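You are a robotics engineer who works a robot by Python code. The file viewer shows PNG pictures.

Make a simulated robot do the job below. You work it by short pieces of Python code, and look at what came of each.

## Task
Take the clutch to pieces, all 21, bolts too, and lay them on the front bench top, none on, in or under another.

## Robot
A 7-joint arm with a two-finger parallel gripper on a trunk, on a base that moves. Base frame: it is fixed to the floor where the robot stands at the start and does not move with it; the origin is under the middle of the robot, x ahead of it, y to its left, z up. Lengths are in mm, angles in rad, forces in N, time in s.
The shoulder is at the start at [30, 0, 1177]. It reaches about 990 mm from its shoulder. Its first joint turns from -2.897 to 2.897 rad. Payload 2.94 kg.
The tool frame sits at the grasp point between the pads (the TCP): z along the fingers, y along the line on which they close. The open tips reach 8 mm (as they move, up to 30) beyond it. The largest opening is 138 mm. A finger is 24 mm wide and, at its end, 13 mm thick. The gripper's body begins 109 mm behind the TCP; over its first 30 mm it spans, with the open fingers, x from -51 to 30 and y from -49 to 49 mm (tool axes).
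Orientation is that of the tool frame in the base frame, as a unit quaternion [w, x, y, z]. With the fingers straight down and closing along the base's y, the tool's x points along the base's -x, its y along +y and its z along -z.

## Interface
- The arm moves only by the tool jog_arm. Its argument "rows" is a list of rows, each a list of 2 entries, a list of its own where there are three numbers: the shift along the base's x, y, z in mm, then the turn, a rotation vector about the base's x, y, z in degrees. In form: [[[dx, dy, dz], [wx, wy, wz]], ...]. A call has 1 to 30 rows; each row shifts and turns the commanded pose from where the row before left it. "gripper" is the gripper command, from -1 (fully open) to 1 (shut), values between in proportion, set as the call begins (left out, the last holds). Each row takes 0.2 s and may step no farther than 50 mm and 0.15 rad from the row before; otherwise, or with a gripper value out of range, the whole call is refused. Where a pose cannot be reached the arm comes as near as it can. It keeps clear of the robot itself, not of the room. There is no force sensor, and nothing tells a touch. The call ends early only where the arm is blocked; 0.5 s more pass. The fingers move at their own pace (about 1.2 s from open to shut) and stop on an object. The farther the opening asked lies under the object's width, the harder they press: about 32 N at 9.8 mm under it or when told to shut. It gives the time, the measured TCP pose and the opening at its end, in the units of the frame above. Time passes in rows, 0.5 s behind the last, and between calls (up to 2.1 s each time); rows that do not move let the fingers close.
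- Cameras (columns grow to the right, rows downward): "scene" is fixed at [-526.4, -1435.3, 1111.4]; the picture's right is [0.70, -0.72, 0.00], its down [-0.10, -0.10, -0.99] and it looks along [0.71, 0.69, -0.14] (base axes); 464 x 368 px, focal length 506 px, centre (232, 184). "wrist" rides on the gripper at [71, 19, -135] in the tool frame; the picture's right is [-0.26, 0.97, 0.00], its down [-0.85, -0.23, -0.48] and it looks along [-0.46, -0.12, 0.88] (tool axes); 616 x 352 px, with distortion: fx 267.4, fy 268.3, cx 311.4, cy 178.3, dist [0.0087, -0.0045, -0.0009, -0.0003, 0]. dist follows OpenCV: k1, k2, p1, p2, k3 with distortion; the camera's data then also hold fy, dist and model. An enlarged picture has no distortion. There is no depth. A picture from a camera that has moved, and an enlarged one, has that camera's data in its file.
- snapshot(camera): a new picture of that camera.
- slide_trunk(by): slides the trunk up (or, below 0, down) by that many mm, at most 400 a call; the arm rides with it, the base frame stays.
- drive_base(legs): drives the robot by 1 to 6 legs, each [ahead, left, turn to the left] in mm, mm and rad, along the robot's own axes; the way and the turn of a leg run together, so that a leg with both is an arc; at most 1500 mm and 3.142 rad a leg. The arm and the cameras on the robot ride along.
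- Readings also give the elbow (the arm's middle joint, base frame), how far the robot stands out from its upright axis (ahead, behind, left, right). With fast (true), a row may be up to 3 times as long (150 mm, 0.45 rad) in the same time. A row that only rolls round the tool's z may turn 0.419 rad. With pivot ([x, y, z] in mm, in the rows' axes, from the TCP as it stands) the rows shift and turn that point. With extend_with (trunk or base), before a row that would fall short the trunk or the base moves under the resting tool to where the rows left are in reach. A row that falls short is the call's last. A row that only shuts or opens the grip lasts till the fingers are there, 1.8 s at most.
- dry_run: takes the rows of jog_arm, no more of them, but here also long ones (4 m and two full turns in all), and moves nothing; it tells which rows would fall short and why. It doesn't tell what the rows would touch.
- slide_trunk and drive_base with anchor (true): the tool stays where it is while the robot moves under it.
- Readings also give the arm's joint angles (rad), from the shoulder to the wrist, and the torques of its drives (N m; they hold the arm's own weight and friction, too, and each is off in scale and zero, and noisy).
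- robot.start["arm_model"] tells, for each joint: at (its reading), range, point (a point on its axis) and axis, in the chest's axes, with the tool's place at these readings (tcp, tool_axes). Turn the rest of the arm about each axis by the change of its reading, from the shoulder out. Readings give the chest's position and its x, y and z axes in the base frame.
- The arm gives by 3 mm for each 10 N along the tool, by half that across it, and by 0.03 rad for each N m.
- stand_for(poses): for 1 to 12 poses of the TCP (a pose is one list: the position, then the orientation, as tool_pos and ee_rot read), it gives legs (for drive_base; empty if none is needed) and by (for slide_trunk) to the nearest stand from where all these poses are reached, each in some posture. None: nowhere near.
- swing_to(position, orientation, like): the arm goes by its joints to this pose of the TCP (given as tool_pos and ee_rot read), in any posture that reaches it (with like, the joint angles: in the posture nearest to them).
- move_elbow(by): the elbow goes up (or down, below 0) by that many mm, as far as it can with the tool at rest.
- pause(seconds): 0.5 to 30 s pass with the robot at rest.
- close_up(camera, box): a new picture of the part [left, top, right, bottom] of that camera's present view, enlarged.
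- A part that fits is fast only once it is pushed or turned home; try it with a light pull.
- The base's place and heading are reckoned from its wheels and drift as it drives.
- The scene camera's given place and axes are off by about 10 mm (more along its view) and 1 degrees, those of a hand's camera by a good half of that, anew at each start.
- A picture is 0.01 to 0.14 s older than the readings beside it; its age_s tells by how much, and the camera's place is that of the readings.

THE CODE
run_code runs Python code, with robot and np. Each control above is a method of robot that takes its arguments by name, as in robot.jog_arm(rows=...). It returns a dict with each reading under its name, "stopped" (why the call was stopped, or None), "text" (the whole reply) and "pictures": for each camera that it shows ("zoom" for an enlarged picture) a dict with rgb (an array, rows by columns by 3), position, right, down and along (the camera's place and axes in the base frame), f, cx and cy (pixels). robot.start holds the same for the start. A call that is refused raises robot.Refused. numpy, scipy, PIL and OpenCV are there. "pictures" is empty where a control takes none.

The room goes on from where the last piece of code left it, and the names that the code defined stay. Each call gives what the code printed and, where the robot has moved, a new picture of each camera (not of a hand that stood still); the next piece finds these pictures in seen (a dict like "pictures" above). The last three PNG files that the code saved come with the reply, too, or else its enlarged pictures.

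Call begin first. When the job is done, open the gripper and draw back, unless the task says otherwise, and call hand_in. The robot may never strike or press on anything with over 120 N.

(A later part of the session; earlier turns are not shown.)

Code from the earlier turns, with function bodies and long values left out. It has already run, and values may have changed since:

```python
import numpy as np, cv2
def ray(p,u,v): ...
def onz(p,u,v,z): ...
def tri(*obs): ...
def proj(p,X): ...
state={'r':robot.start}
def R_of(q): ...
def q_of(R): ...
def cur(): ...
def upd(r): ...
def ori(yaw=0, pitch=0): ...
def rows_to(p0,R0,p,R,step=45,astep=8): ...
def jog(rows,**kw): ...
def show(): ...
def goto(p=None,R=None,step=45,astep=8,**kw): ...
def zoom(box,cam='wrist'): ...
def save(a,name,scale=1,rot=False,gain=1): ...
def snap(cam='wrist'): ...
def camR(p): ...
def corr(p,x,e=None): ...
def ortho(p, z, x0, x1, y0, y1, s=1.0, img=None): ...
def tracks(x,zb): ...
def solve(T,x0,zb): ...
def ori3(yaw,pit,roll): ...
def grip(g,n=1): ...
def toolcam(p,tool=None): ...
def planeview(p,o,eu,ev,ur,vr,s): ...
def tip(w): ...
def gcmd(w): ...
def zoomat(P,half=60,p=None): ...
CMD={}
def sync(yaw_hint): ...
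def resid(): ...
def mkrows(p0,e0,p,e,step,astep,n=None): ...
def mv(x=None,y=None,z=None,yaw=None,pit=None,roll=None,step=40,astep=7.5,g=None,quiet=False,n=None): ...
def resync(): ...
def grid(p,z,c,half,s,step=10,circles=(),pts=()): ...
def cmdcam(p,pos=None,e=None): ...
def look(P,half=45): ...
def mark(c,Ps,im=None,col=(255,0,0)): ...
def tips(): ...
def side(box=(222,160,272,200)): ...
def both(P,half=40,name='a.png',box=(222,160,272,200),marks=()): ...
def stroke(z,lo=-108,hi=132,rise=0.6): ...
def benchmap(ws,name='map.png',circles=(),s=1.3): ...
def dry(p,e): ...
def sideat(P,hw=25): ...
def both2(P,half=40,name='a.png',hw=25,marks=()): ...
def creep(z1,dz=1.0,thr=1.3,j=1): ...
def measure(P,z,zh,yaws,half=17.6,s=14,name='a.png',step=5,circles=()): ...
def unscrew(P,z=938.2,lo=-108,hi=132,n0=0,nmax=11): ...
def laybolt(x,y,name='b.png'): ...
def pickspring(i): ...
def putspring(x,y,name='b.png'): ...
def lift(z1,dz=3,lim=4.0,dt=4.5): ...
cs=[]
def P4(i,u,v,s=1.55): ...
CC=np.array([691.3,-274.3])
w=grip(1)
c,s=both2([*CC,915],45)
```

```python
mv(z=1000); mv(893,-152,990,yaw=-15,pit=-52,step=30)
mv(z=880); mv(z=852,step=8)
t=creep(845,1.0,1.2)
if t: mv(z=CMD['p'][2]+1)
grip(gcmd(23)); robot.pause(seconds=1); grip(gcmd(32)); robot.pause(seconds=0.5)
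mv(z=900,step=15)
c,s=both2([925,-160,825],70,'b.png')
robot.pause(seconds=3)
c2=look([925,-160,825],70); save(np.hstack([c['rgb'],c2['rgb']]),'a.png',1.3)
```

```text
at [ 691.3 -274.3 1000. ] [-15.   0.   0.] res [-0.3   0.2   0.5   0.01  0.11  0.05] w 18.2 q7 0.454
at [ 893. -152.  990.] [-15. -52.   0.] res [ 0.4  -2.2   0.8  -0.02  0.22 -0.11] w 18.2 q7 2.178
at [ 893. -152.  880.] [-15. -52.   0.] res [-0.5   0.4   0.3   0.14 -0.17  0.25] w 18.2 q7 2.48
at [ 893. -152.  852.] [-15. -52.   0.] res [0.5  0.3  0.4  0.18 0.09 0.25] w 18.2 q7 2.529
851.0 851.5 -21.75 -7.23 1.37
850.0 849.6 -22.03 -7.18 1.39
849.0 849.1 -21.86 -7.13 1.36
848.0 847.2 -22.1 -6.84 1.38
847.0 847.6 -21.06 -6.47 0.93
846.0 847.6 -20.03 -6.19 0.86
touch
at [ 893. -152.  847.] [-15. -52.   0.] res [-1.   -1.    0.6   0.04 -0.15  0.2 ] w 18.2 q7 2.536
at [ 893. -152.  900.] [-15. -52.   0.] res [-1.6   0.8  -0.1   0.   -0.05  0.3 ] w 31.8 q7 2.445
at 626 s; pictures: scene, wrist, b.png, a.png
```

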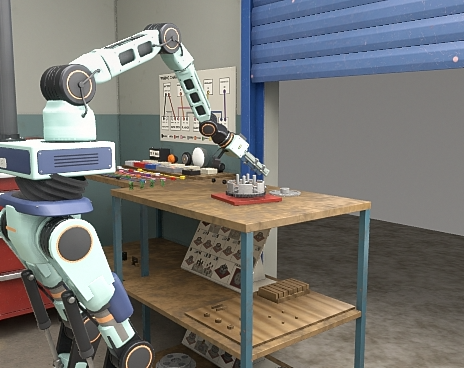

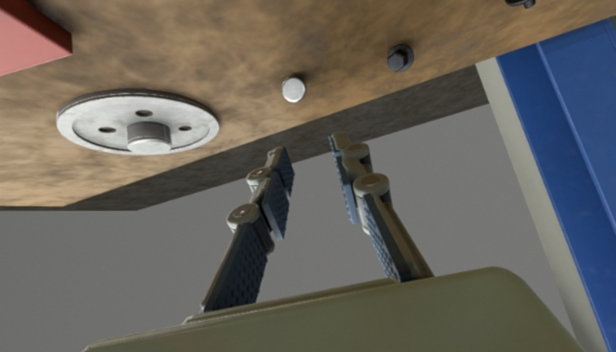

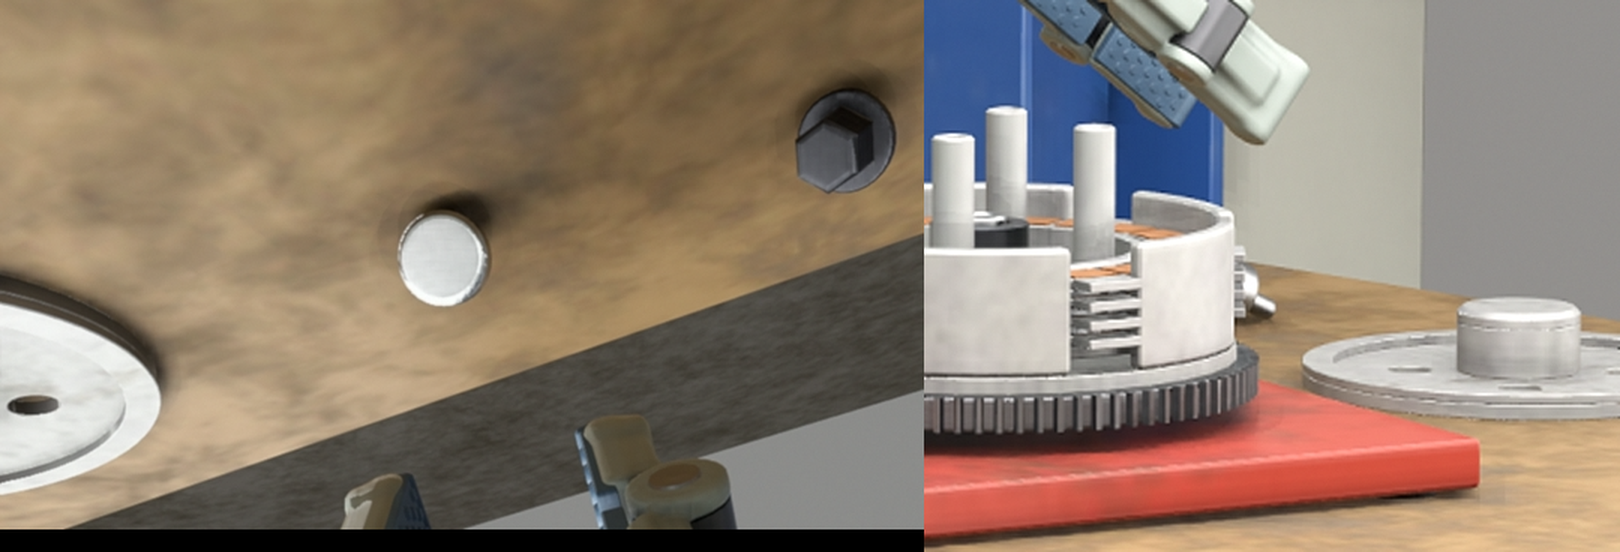

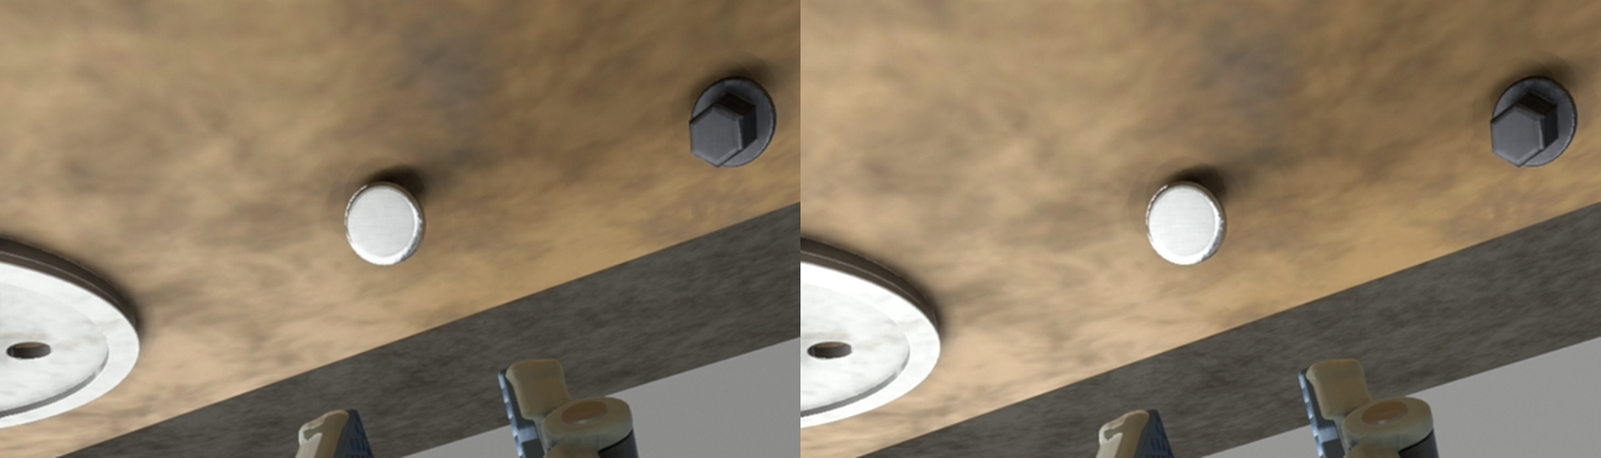

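```python
mv(z=990); mv(*CC,985,yaw=-15,pit=0,step=30,g=gcmd(32)); mv(z=935); mv(z=902,step=7)
c,s=both2([*CC,879],45,'b.png')
save(grid(c,879.5,CC,35,9,10,circles=[(*CC,11)]),'o.png')
w=grip(1);print(w,resid(),state['r']['joint torques'])
r=mv(z=905.5);print(r['joint torques'])
c,s=both2([*CC,879],45)
```

```text
at [ 893. -152.  990.] [-15. -52.   0.] res [-0.5   0.3  -0.3   0.11 -0.01  0.36] w 31.8 q7 2.204
at [ 691.3 -274.3  985. ] [-15.   0.   0.] res [ 1.2   0.2   0.3   0.08 -0.24  0.05] w 31.8 q7 0.442
at [ 691.3 -274.3  935. ] [-15.   0.   0.] res [-1.1   2.    0.3  -0.01 -0.11  0.05] w 31.8 q7 0.466
at [ 691.3 -274.3  902. ] [-15.   0.   0.] res [ 0.    0.1   0.   -0.03 -0.23 -0.06] w 31.8 q7 0.492
23.9 [-0.1  -0.2  -0.3  -0.03 -0.23  0.05] [0.33, -19.1, 4.81, -6.1, 0.15, -0.06, 0.02]
at [ 691.3 -274.3  905.5] [-15.   0.   0.] res [-0.1  -0.3  -3.8  -0.01 -0.11  0.05] w 23.9 q7 0.49
[0.95, -23.82, 6.41, -7.65, 0.28, 0.36, -0.06]
at 633 s; pictures: scene, wrist, b.png, o.png, a.png
```

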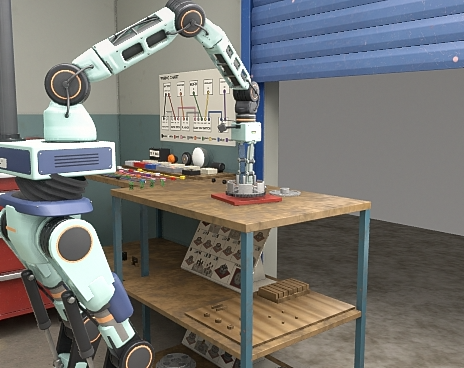

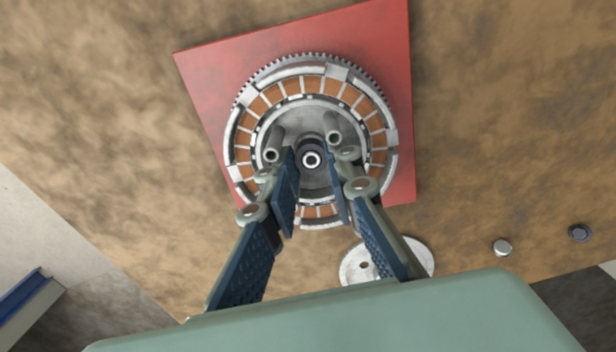

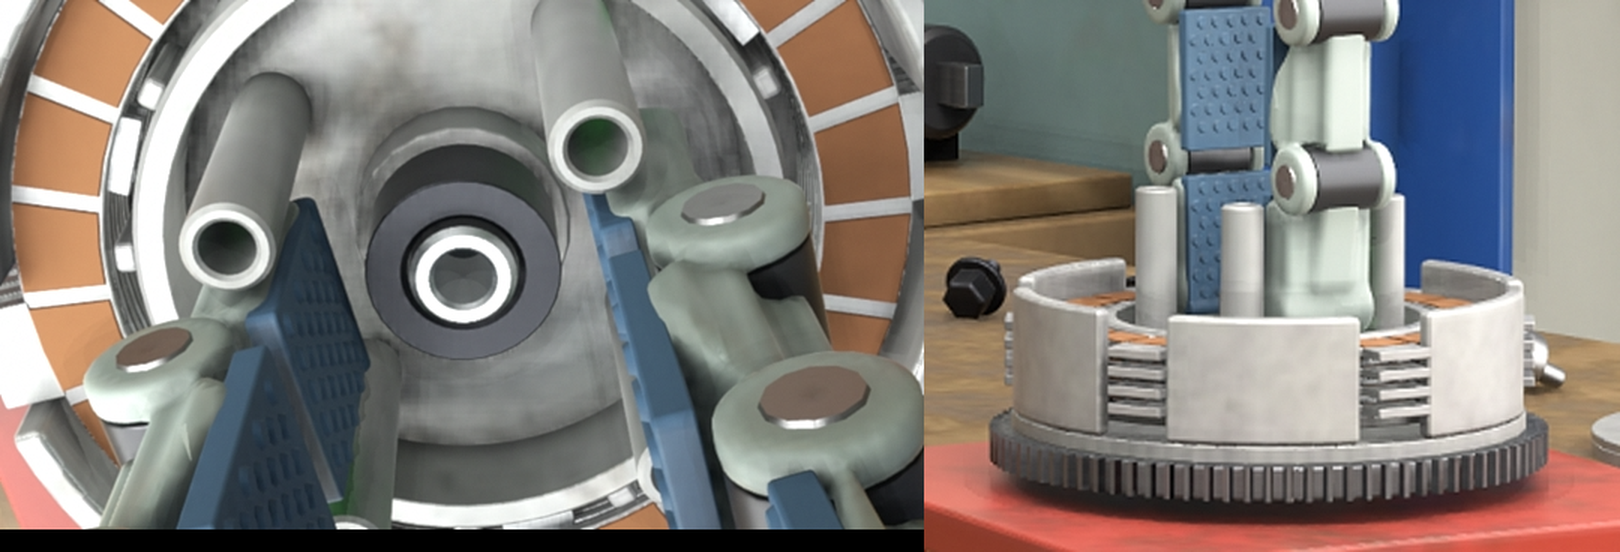

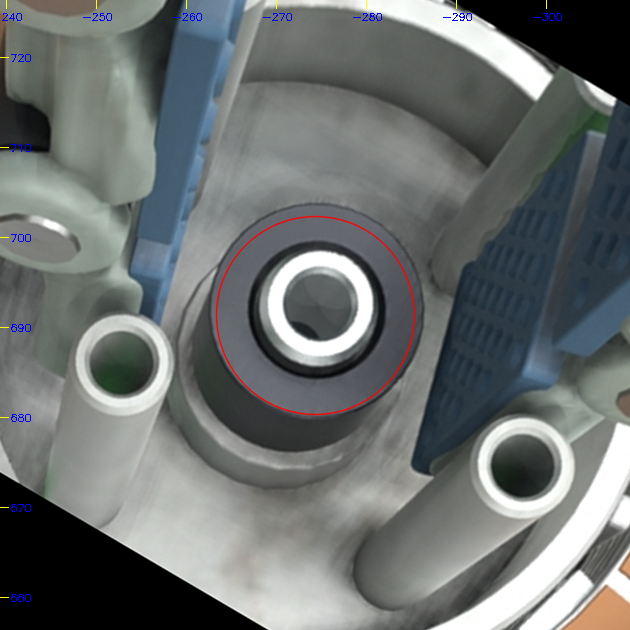

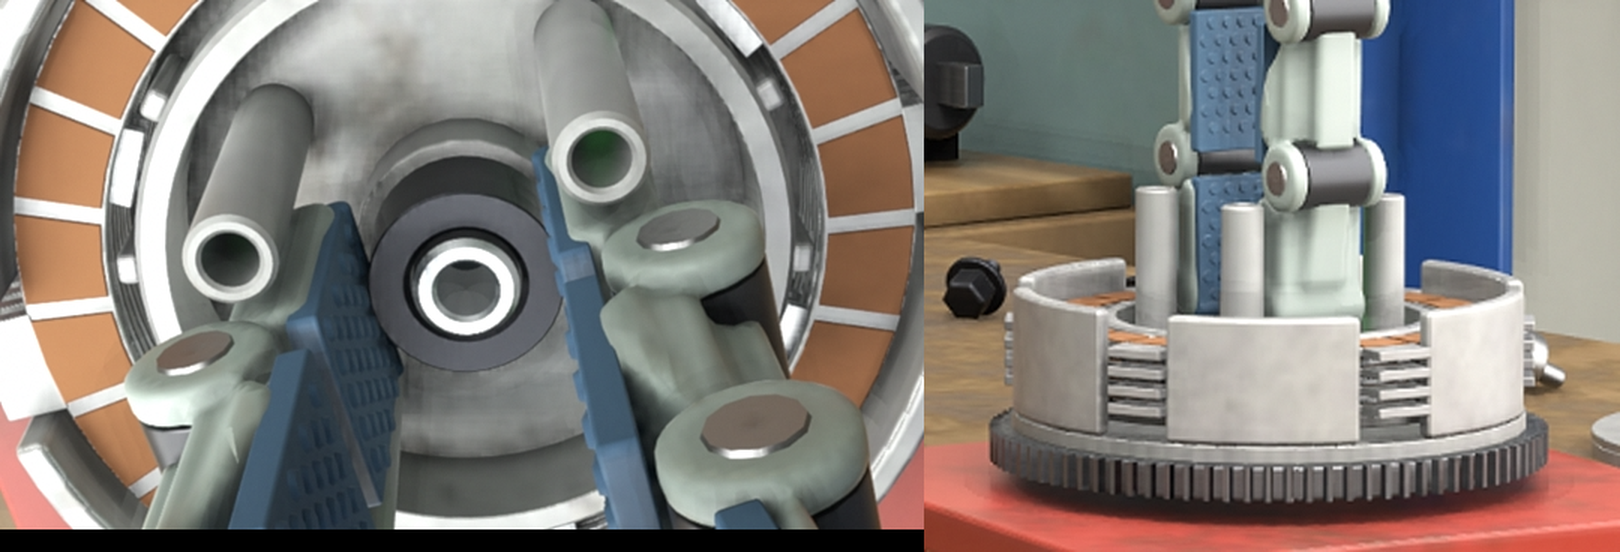

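```python
r=mv(z=902.3);print(r['joint torques'])
for yaw in(-13,-11,-9):
    r=mv(yaw=yaw);print(r['joint torques'])
c,s=both2([*CC,879],45)
```

```text
at [ 691.3 -274.3  902.3] [-15.   0.   0.] res [-0.1  -0.3  -0.6  -0.01 -0.11  0.05] w 23.9 q7 0.49
[0.19, -19.59, 4.56, -6.96, 0.02, -0.5, -0.02]
at [ 691.3 -274.3  902.3] [-13.   0.   0.] res [-0.1  -0.3  -0.6   0.09 -0.24 -0.21] w 23.9 q7 0.463
[0.58, -19.43, 5.39, -6.87, -0.04, -0.24, -0.03]
at [ 691.3 -274.3  902.3] [-11.   0.   0.] res [-0.1  -0.3  -0.6  -0.02 -0.23 -0.25] w 23.9 q7 0.433
[0.77, -19.14, 5.4, -6.53, 0.05, -0.1, -0.04]
at [ 691.3 -274.3  902.3] [-9.  0.  0.] res [ 0.   -0.3  -0.6   0.1  -0.24 -0.29] w 23.9 q7 0.401
[0.68, -19.01, 5.26, -6.22, 0.0, -0.08, -0.06]
at 634 s; pictures: scene, wrist, a.png
```

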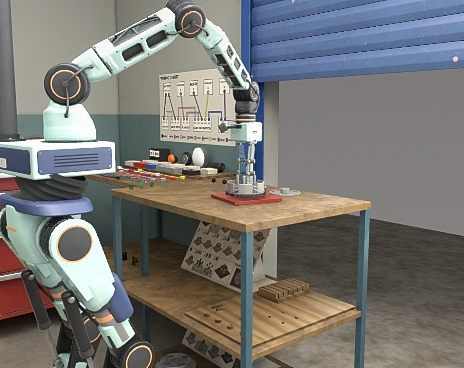

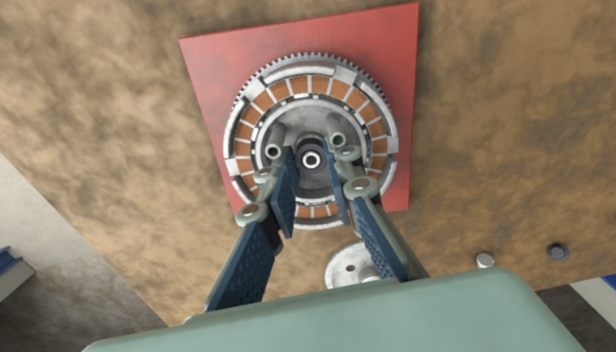

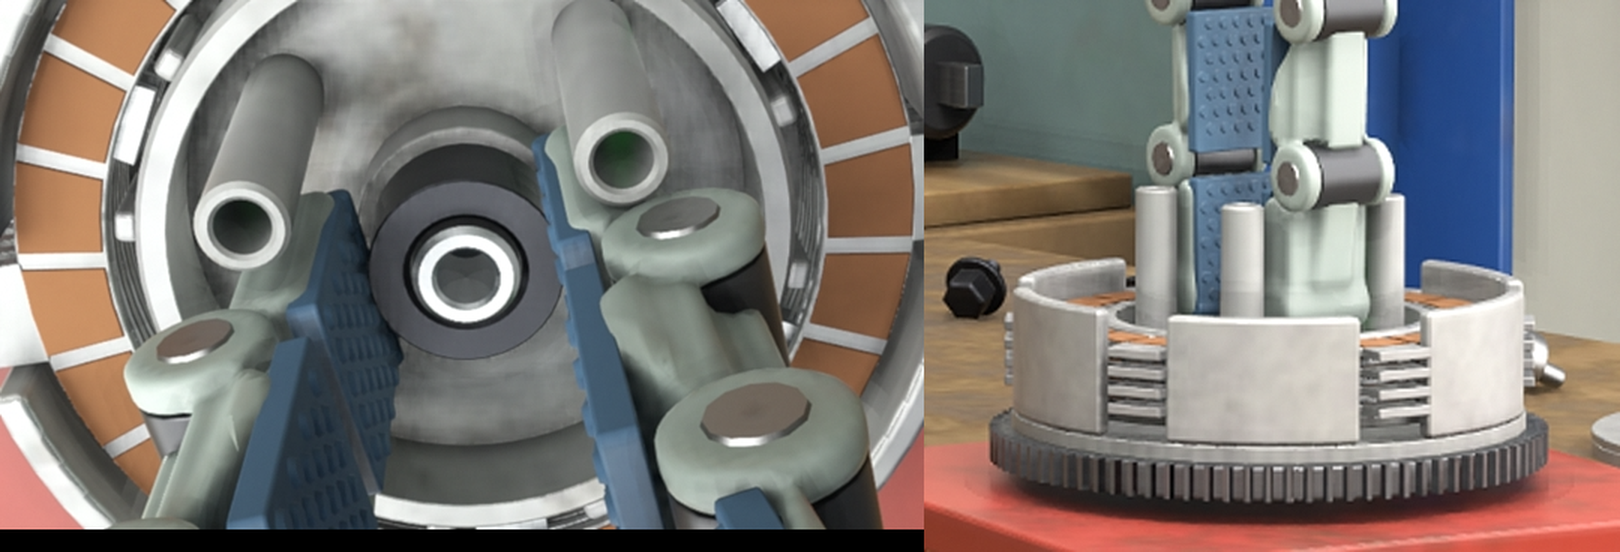

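```python
mv(yaw=-15)
box=(205,165,290,215)
sA=side(box)
for z in (904,905,906,907,908,909):
    r=mv(z=z,quiet=True);d=resid();print(z,r['tool_pos'],d[:3],r['joint torques'],r['width'])
    if r['tool_pos'][2]>903.5: break
sB=side(box)
save(np.hstack([sA['rgb'],sB['rgb']]),'s.png',2)
c,s=both2([*CC,879],45)
```

```text
at [ 691.3 -274.3  902.3] [-15.   0.   0.] res [ 0.1  -0.3  -0.6   0.08 -0.24  0.3 ] w 23.9 q7 0.482
904 [691.4, -274.6, 901.7] [ 0.1 -0.3 -2.3] [0.98, -21.71, 5.33, -6.86, 0.18, 0.27, -0.02] 23.9
905 [691.4, -274.6, 901.7] [ 0.1 -0.3 -3.3] [1.08, -23.33, 5.83, -7.68, 0.15, 0.16, -0.02] 23.9
906 [691.4, -274.6, 901.7] [ 0.1 -0.3 -4.3] [0.57, -24.91, 6.28, -8.8, 0.13, 0.03, -0.01] 23.9
907 [689.6, -274.3, 908.1] [-1.7  0.   1.1] [0.66, -19.93, 5.07, -7.14, 0.07, -0.21, -0.05] 23.9
at 637 s; pictures: scene, wrist, s.png, a.png
```

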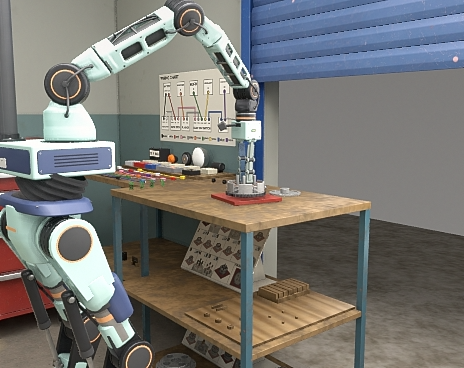

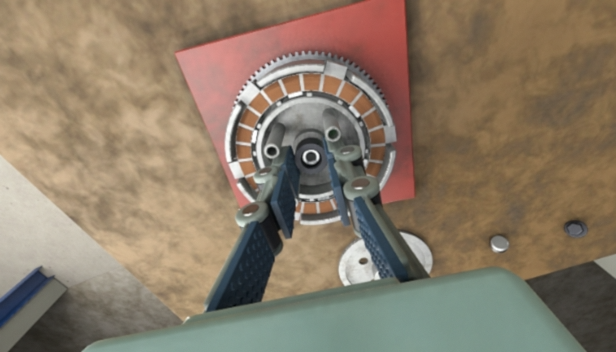

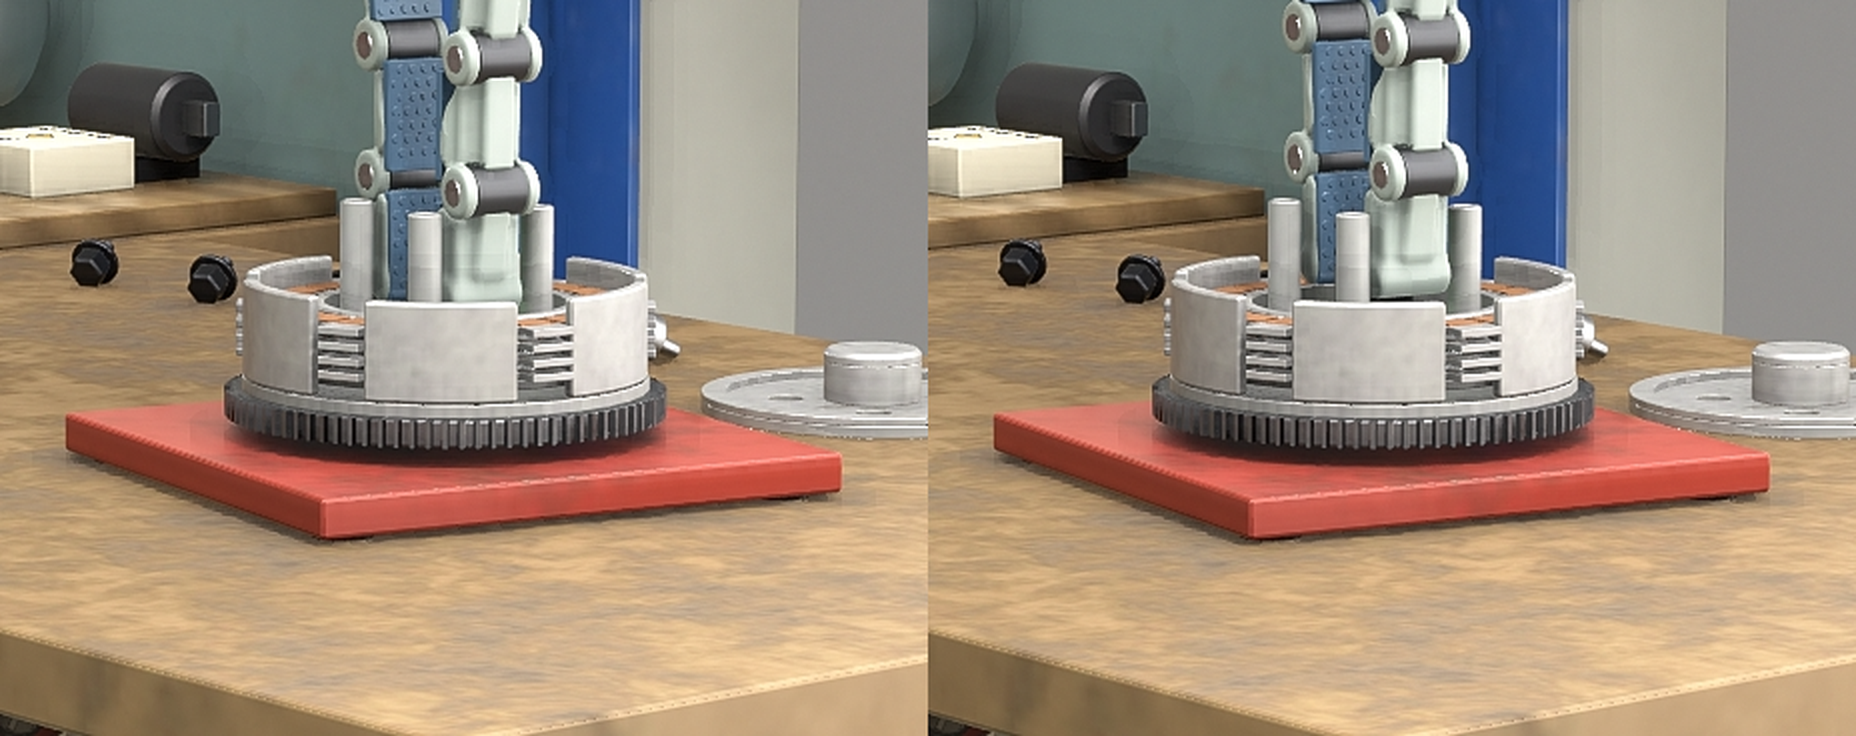

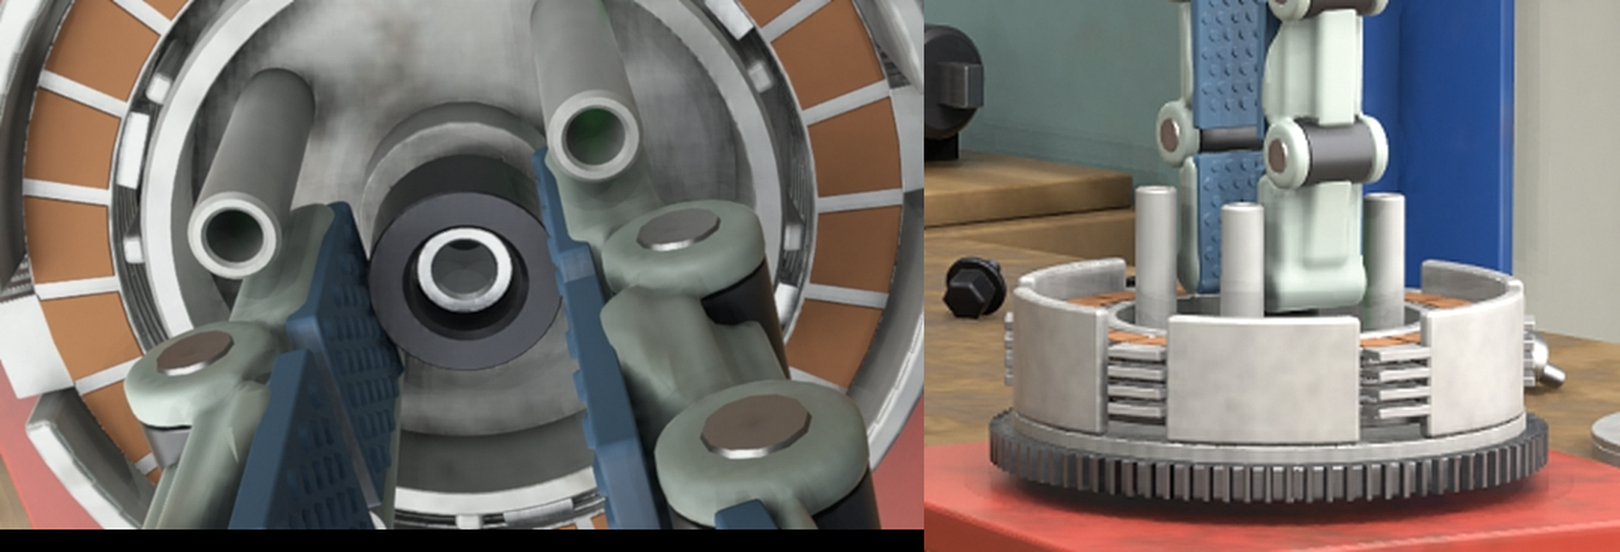

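```python
if lift(925,3): mv(z=965,step=10)
c,s=both2([*CC,915],45)
print(dry((735,178,855),(15,0,0)))
```

```text
910.0 [-0.2 -0.9 -0.4] -19.61 -6.46 -0.28 w 23.9
913.0 [-1.2 -1.  -0.3] -18.99 -6.58 0.12 w 23.9
916.0 [-1.  -0.1 -1.7] -19.36 -6.22 0.08 w 23.9
919.0 [-1.   0.3  0.1] -19.26 -6.44 -0.1 w 23.9
922.0 [-2.5 -0.3  0.1] -19.14 -5.99 -0.13 w 23.9
925.0 [-0.8  0.7  0.3] -18.73 -6.39 0.05 w 23.9
at [ 691.3 -274.3  965. ] [-15.   0.   0.] res [-0.5  -0.5  -0.5  -0.01 -0.11  0.05] w 23.9 q7 0.457
every row is in reach
at 641 s; pictures: scene, wrist, a.png
```

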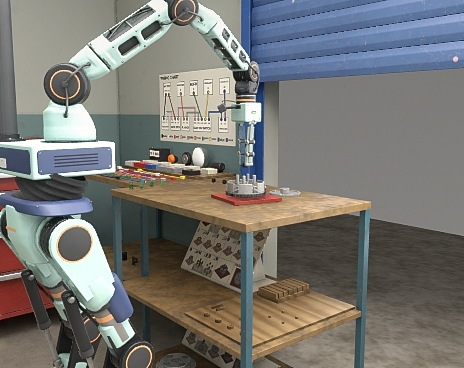

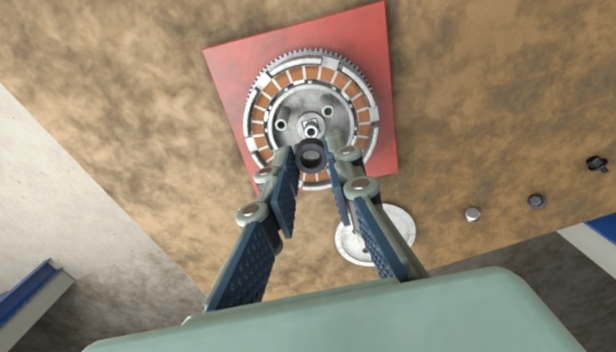

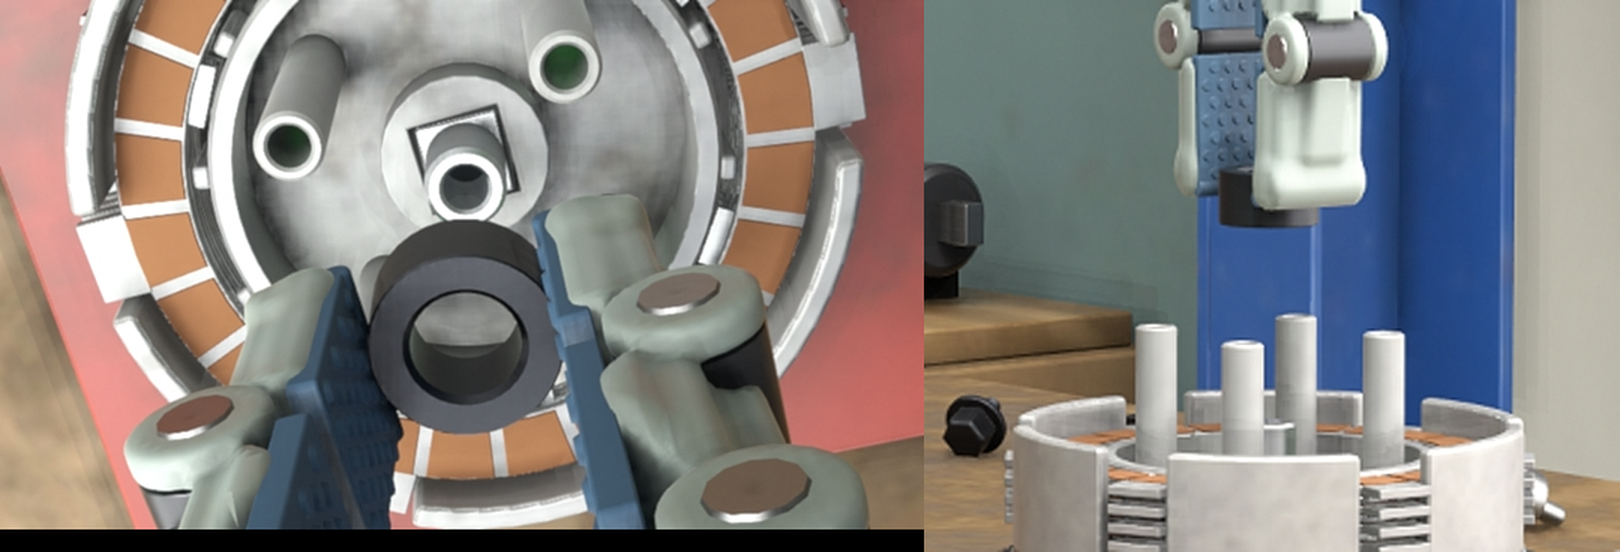

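```python
mv(z=985); mv(738,176,960,yaw=15,step=45); mv(z=885); mv(z=859,step=8)
t=creep(850,1.0,1.2)
if t: mv(z=CMD['p'][2]+1)
grip(gcmd(36)); mv(z=905,step=12)
c,s=both2([738,176,830],60); mv(z=985)
```

```text
at [ 691.3 -274.3  985. ] [-15.   0.   0.] res [-0.1  -1.2  -0.2  -0.03 -0.23  0.05] w 23.9 q7 0.443
at [738. 176. 960.] [15.  0.  0.] res [-1.4  -0.7  -0.9  -0.08 -0.24 -0.05] w 23.9 q7 0.438
at [738. 176. 885.] [15.  0.  0.] res [-0.1  -1.   -0.4   0.01 -0.11 -0.05] w 23.9 q7 0.443
at [738. 176. 859.] [15.  0.  0.] res [-1.2   0.7   0.8   0.01 -0.11 -0.05] w 23.9 q7 0.443
858.0 856.9 -24.1 -6.49 0.0
857.0 855.9 -24.13 -6.67 0.05
856.0 855.8 -24.09 -6.7 0.04
855.0 855.9 -24.86 -6.08 -0.06
854.0 855.8 -23.25 -5.79 0.05
853.0 855.8 -21.14 -5.65 0.0
touch
at [738. 176. 854.] [15.  0.  0.] res [-1.   -1.1   1.8   0.01 -0.11 -0.05] w 23.9 q7 0.44
at [738. 176. 905.] [15.  0.  0.] res [-1.6  -0.6  -0.6   0.03 -0.23 -0.05] w 35.5 q7 0.456
at [738. 176. 985.] [15.  0.  0.] res [-1.8  -2.   -0.1   0.16 -0.33  0.06] w 35.5 q7 0.429
at 652 s; pictures: scene, wrist, a.png
```

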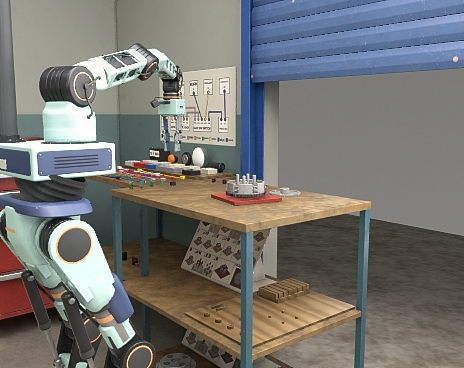

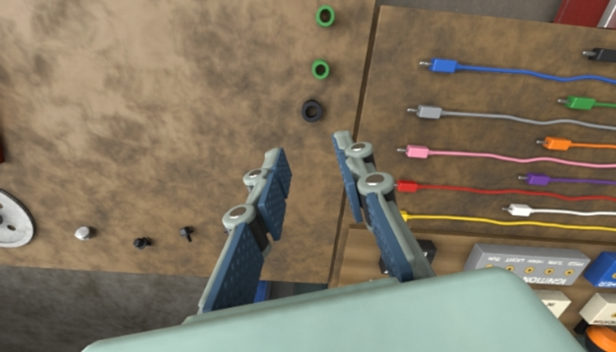

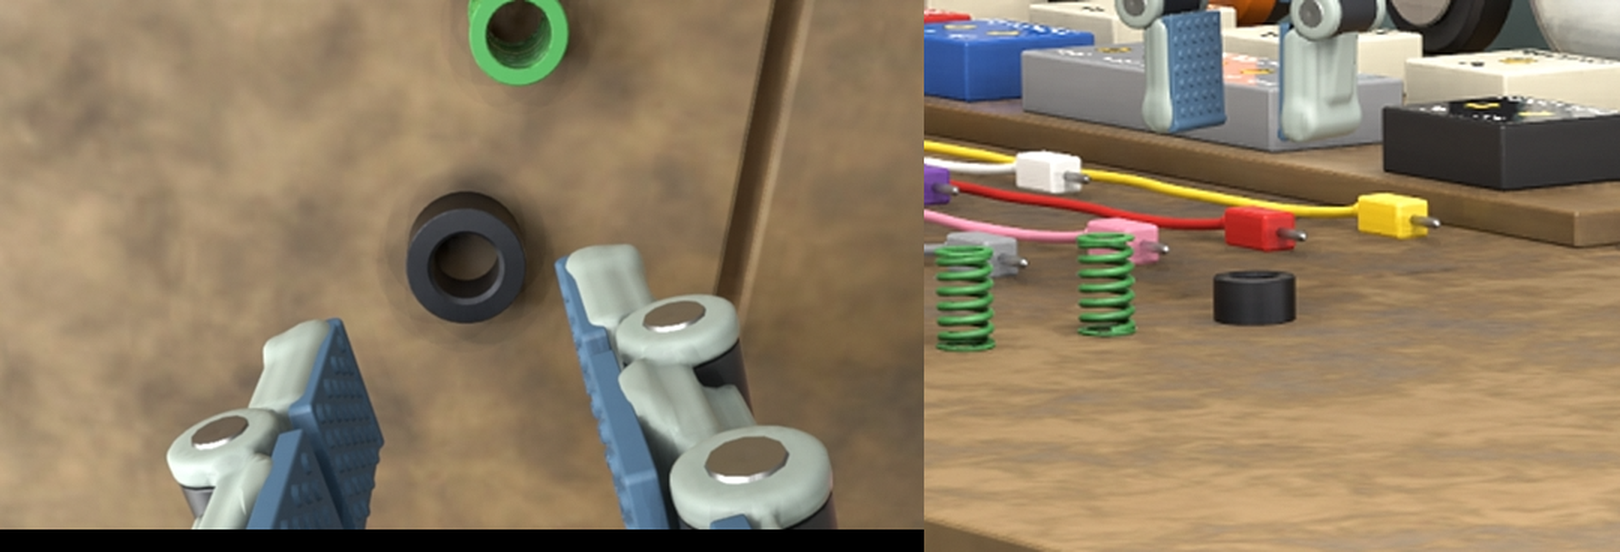

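```python
resync()
mv(*CC,985,yaw=30,pit=0,roll=0,step=45,g=gcmd(80)); mv(z=945); 
c=look([*CC,904],60); save(grid(c,904,CC,45,8,10,circles=[(*CC,33.3)]),'o.png')
mv(z=911,step=8)
w=grip(1);print(w,resid(),state['r']['joint torques'])
lift(920,1.5,lim=5,dt=8)
c,s=both2([*CC,879],70)
```

```text
bias [-0.28 -0.06 -0.26  0.05 -0.03  0.07] 116
at [ 691.3 -274.3  985. ] [30.  0.  0.] res [-1.5  -2.   -1.    0.19  0.17 -0.09] w 80.2 q7 -0.274
at [ 691.3 -274.3  945. ] [30.  0.  0.] res [-0.4  -1.7   0.6  -0.03  0.11  0.02] w 80.2 q7 -0.237
at [ 691.3 -274.3  911. ] [30.  0.  0.] res [-0.9  -0.3  -0.5  -0.03  0.11  0.02] w 80.2 q7 -0.222
65.7 [-0.9  -0.4  -0.6  -0.03  0.11 -0.09] [0.33, -19.04, 5.42, -5.72, 0.0, -0.02, 0.02]
912.5 [-0.9 -0.4 -2.1] -21.24 -6.54 0.32 w 65.7
914.0 [-1.4 -0.7 -1.7] -21.1 -6.35 -0.05 w 65.7
915.5 [-1.8 -0.7 -2.3] -21.54 -6.88 -0.07 w 65.7
917.0 [-1.2 -0.6 -2.4] -21.42 -6.45 -0.19 w 65.7
918.5 [ 0.1  0.1 -2.2] -21.28 -6.97 -0.24 w 65.7
920.0 [-0.3 -1.  -2.7] -21.57 -7.07 -0.28 w 65.7
at 661 s; pictures: scene, wrist, o.png, a.png
```

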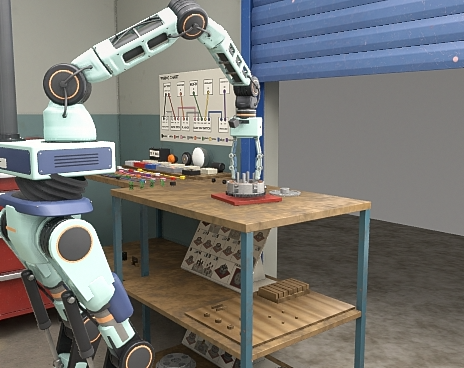

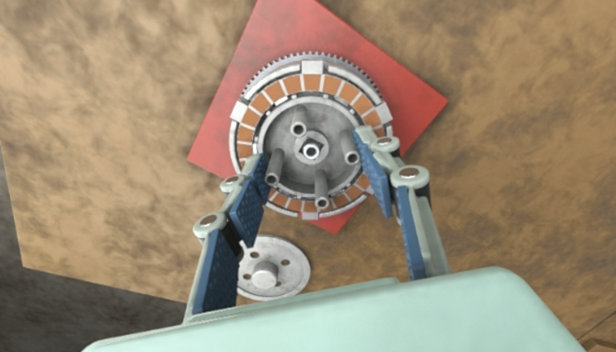

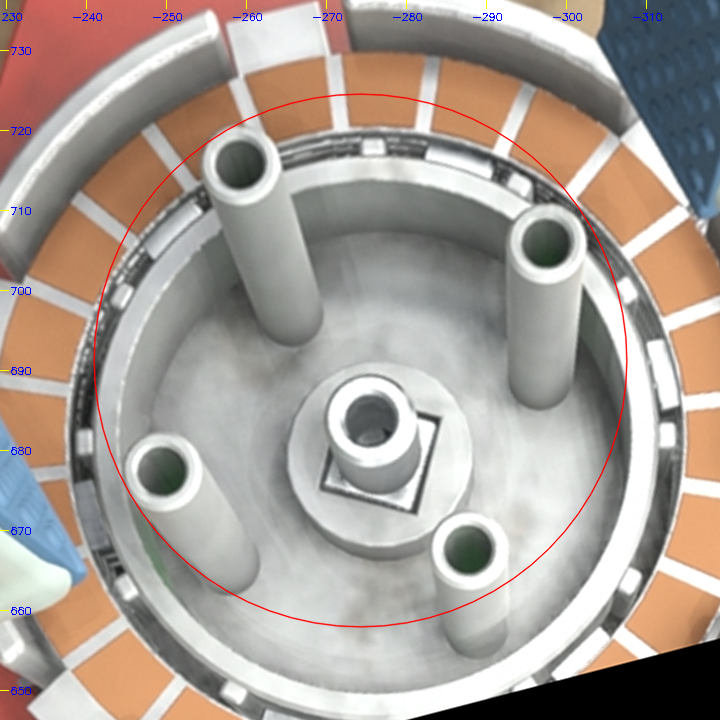

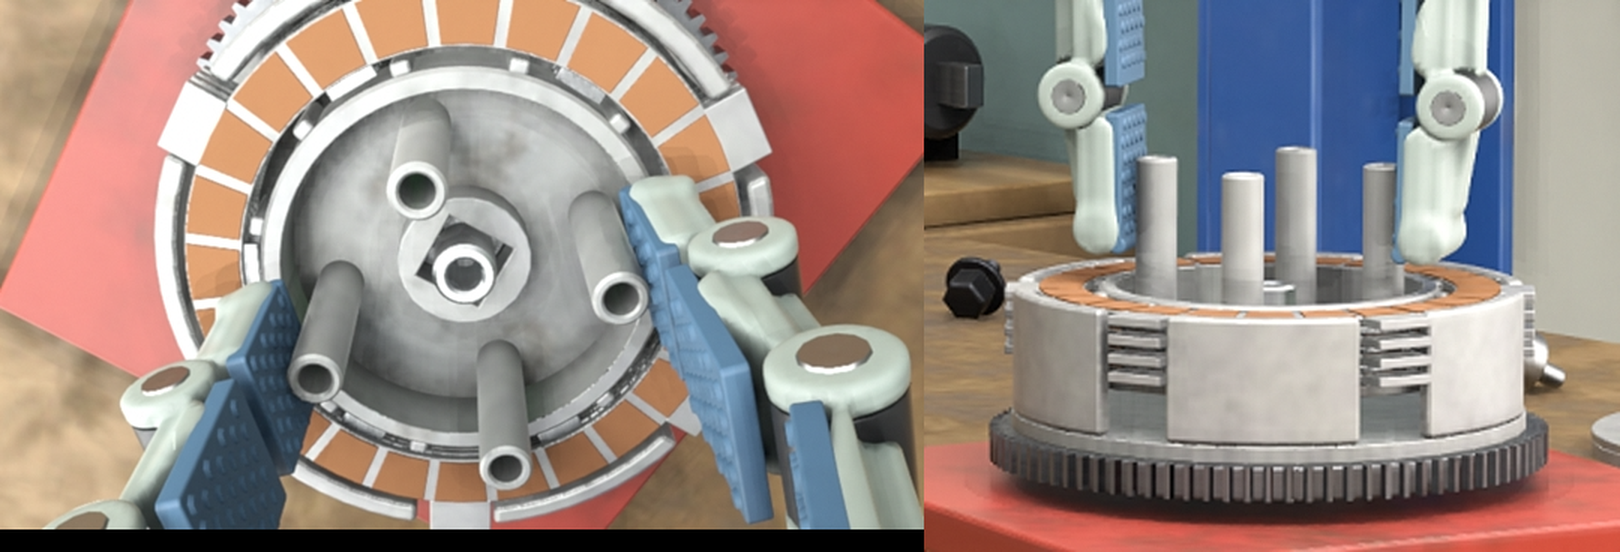

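```python
if lift(950,3,lim=6,dt=4): mv(z=985,step=8)
c,s=both2([*CC,920],75,hw=30)
s=sideat([*CC,930],22);save(s['rgb'],'s.png',2.5)
```

```text
923.0 [-0.6 -0.7 -1.6] -21.56 -6.53 -0.17 w 65.7
926.0 [ 1.   0.4 -2.1] -20.04 -6.79 0.09 w 65.7
929.0 [-0.6  0.4 -2.3] -20.61 -6.86 0.07 w 65.7
932.0 [ 0.1  0.3 -2.5] -21.22 -7.19 -0.01 w 65.7
935.0 [-0.9 -0.7 -0.9] -20.55 -6.76 0.08 w 65.7
938.0 [-0.4 -0.7 -0.2] -20.87 -6.91 0.08 w 65.7
941.0 [-0.1 -0.6 -2.3] -21.43 -6.8 0.06 w 65.7
944.0 [ 0.4 -1.9 -0.8] -20.59 -7.01 0.0 w 65.7
947.0 [-0.8 -0.5 -1.2] -20.94 -6.61 0.02 w 65.7
950.0 [-0.4 -1.1 -0.6] -20.25 -7.06 0.13 w 65.7
at [ 691.3 -274.3  985. ] [30.  0.  0.] res [-0.7   1.   -1.4  -0.03  0.11 -0.09] w 65.7 q7 -0.258
at 668 s; pictures: scene, wrist, a.png, s.png
```

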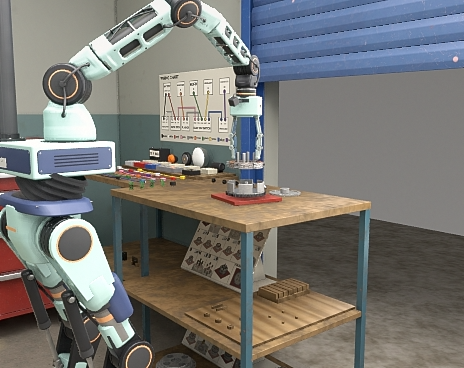

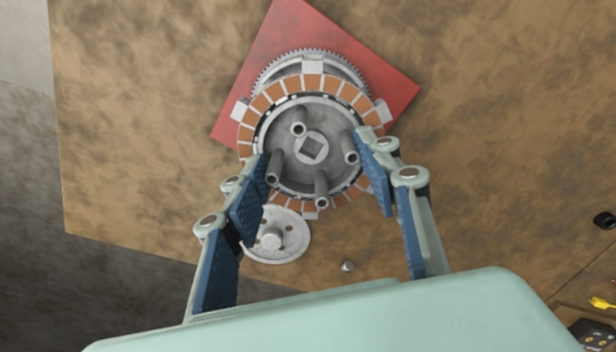

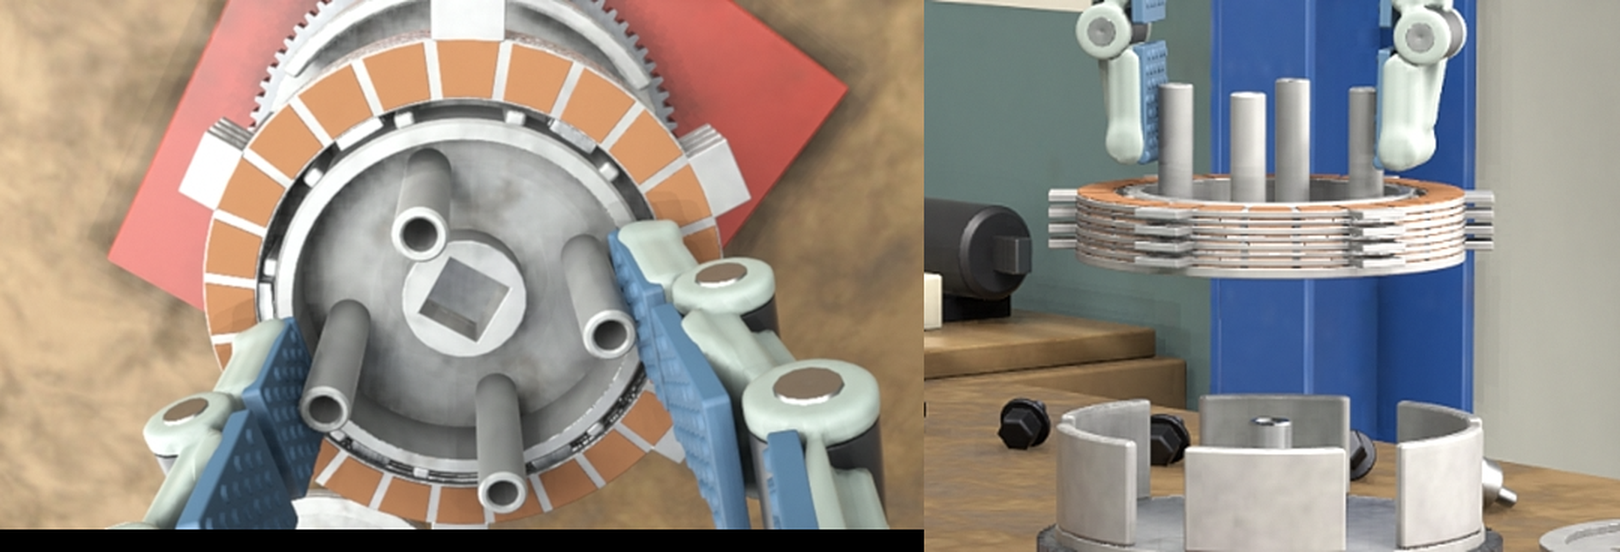

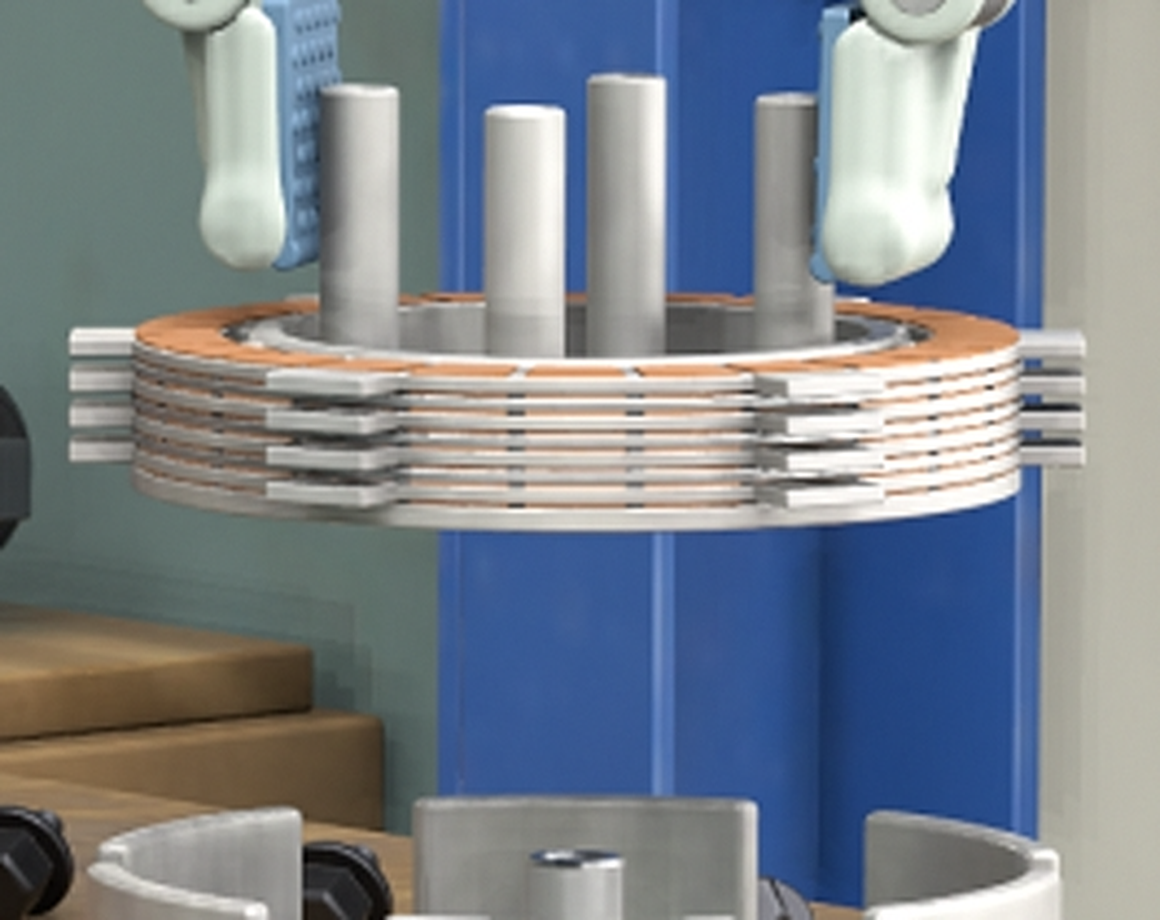

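```python
HP=np.array([525.,-445.])
mv(*HP,985,yaw=31,step=20); mv(z=905,step=15); mv(z=886,step=6)
t=creep(874,1.0,2.6)
if t: mv(z=CMD['p'][2]+0.3)
grip(gcmd(80)); mv(z=930,step=10); grip(-1)
c,s=both2([*HP,840],85,hw=30)
```

```text
at [ 525. -445.  985.] [31.  0.  0.] res [-0.8  -0.3  -0.6  -0.31  0.27 -0.04] w 65.7 q7 -0.632
at [ 525. -445.  905.] [31.  0.  0.] res [-1.5  -0.1   0.    0.03 -0.11 -0.04] w 65.7 q7 -0.543
at [ 525. -445.  886.] [31.  0.  0.] res [-1.5   0.8  -1.    0.03 -0.11 -0.04] w 65.7 q7 -0.524
885.0 884.5 -17.5 -5.57 -0.09
884.0 882.9 -17.44 -5.77 -0.09
883.0 882.5 -17.71 -5.41 0.02
882.0 882.9 -17.39 -5.42 -0.12
881.0 880.3 -17.58 -5.34 -0.08
880.0 880.3 -17.13 -5.61 -0.08
879.0 877.7 -17.72 -5.38 0.0
878.0 877.4 -16.8 -5.1 -0.06
877.0 876.8 -17.69 -5.61 -0.09
876.0 874.9 -17.14 -5.57 -0.09
875.0 874.7 -15.96 -5.21 -0.23
874.0 874.7 -14.61 -4.89 0.21
touch
at [ 525.  -445.   874.3] [31.  0.  0.] res [-1.    0.1   0.4   0.03 -0.11 -0.04] w 65.7 q7 -0.501
at [ 525. -445.  930.] [31.  0.  0.] res [-2.2   0.   -0.3  -0.05 -0.25 -0.04] w 80.0 q7 -0.569
at 684 s; pictures: scene, wrist, a.png
```

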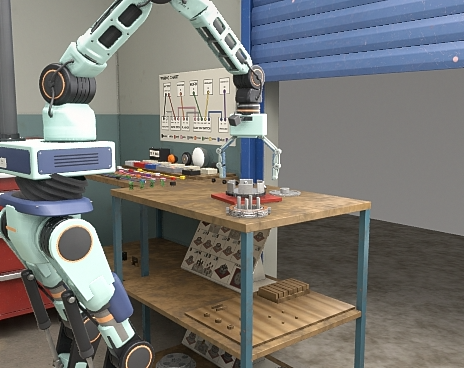

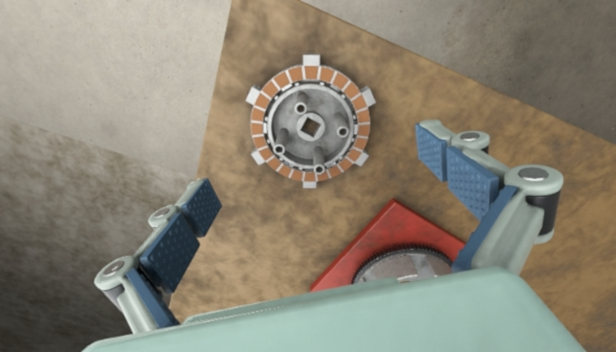

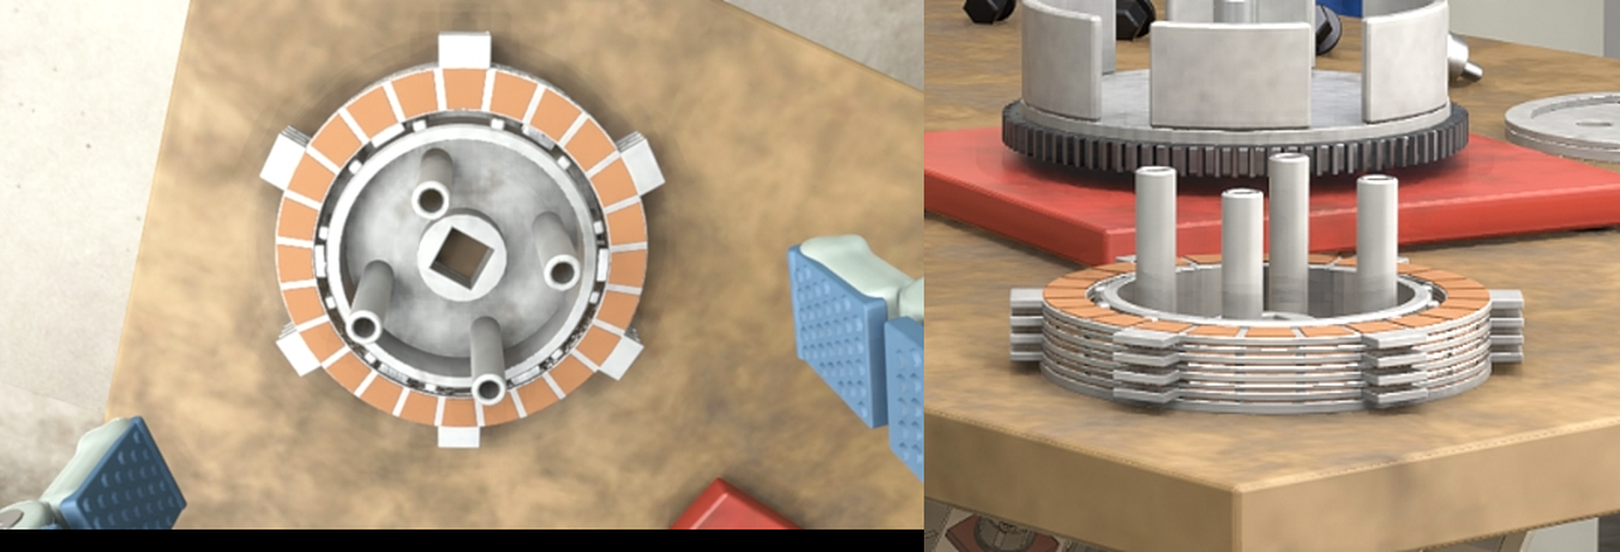

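```python
cs=[]
for yaw in (45,-45,-135):
    mv(*HP,915,yaw=yaw,astep=15 if yaw!=45 else 7.5); robot.pause(seconds=0.5); cs.append(look([*HP,839],90))
save(np.hstack([grid(c,839.3,HP,72,4.4,10,circles=[(*HP,56),(*HP,64)],pts=[HP]) for c in cs]),'o.png')
mv(yaw=45,astep=15)
```

```text
at [ 525. -445.  915.] [45.  0.  0.] res [-2.1  -0.2  -1.7   0.04 -0.11  0.28] w 137.7 q7 -0.759
at [ 525. -445.  915.] [-45.   0.   0.] res [-2.4  -0.5  -1.8  -0.04 -0.11 -0.54] w 137.7 q7 0.574
at [ 525. -445.  915.] [-135.    0.    0.] res [-2.3  -0.3   0.    0.09 -0.21 -0.08] w 137.7 q7 1.817
at [ 525. -445.  915.] [45.  0.  0.] res [-2.1  -0.1  -0.1  -0.12 -0.3   0.28] w 137.7 q7 -0.757
at 692 s; pictures: scene, wrist, o.png
```

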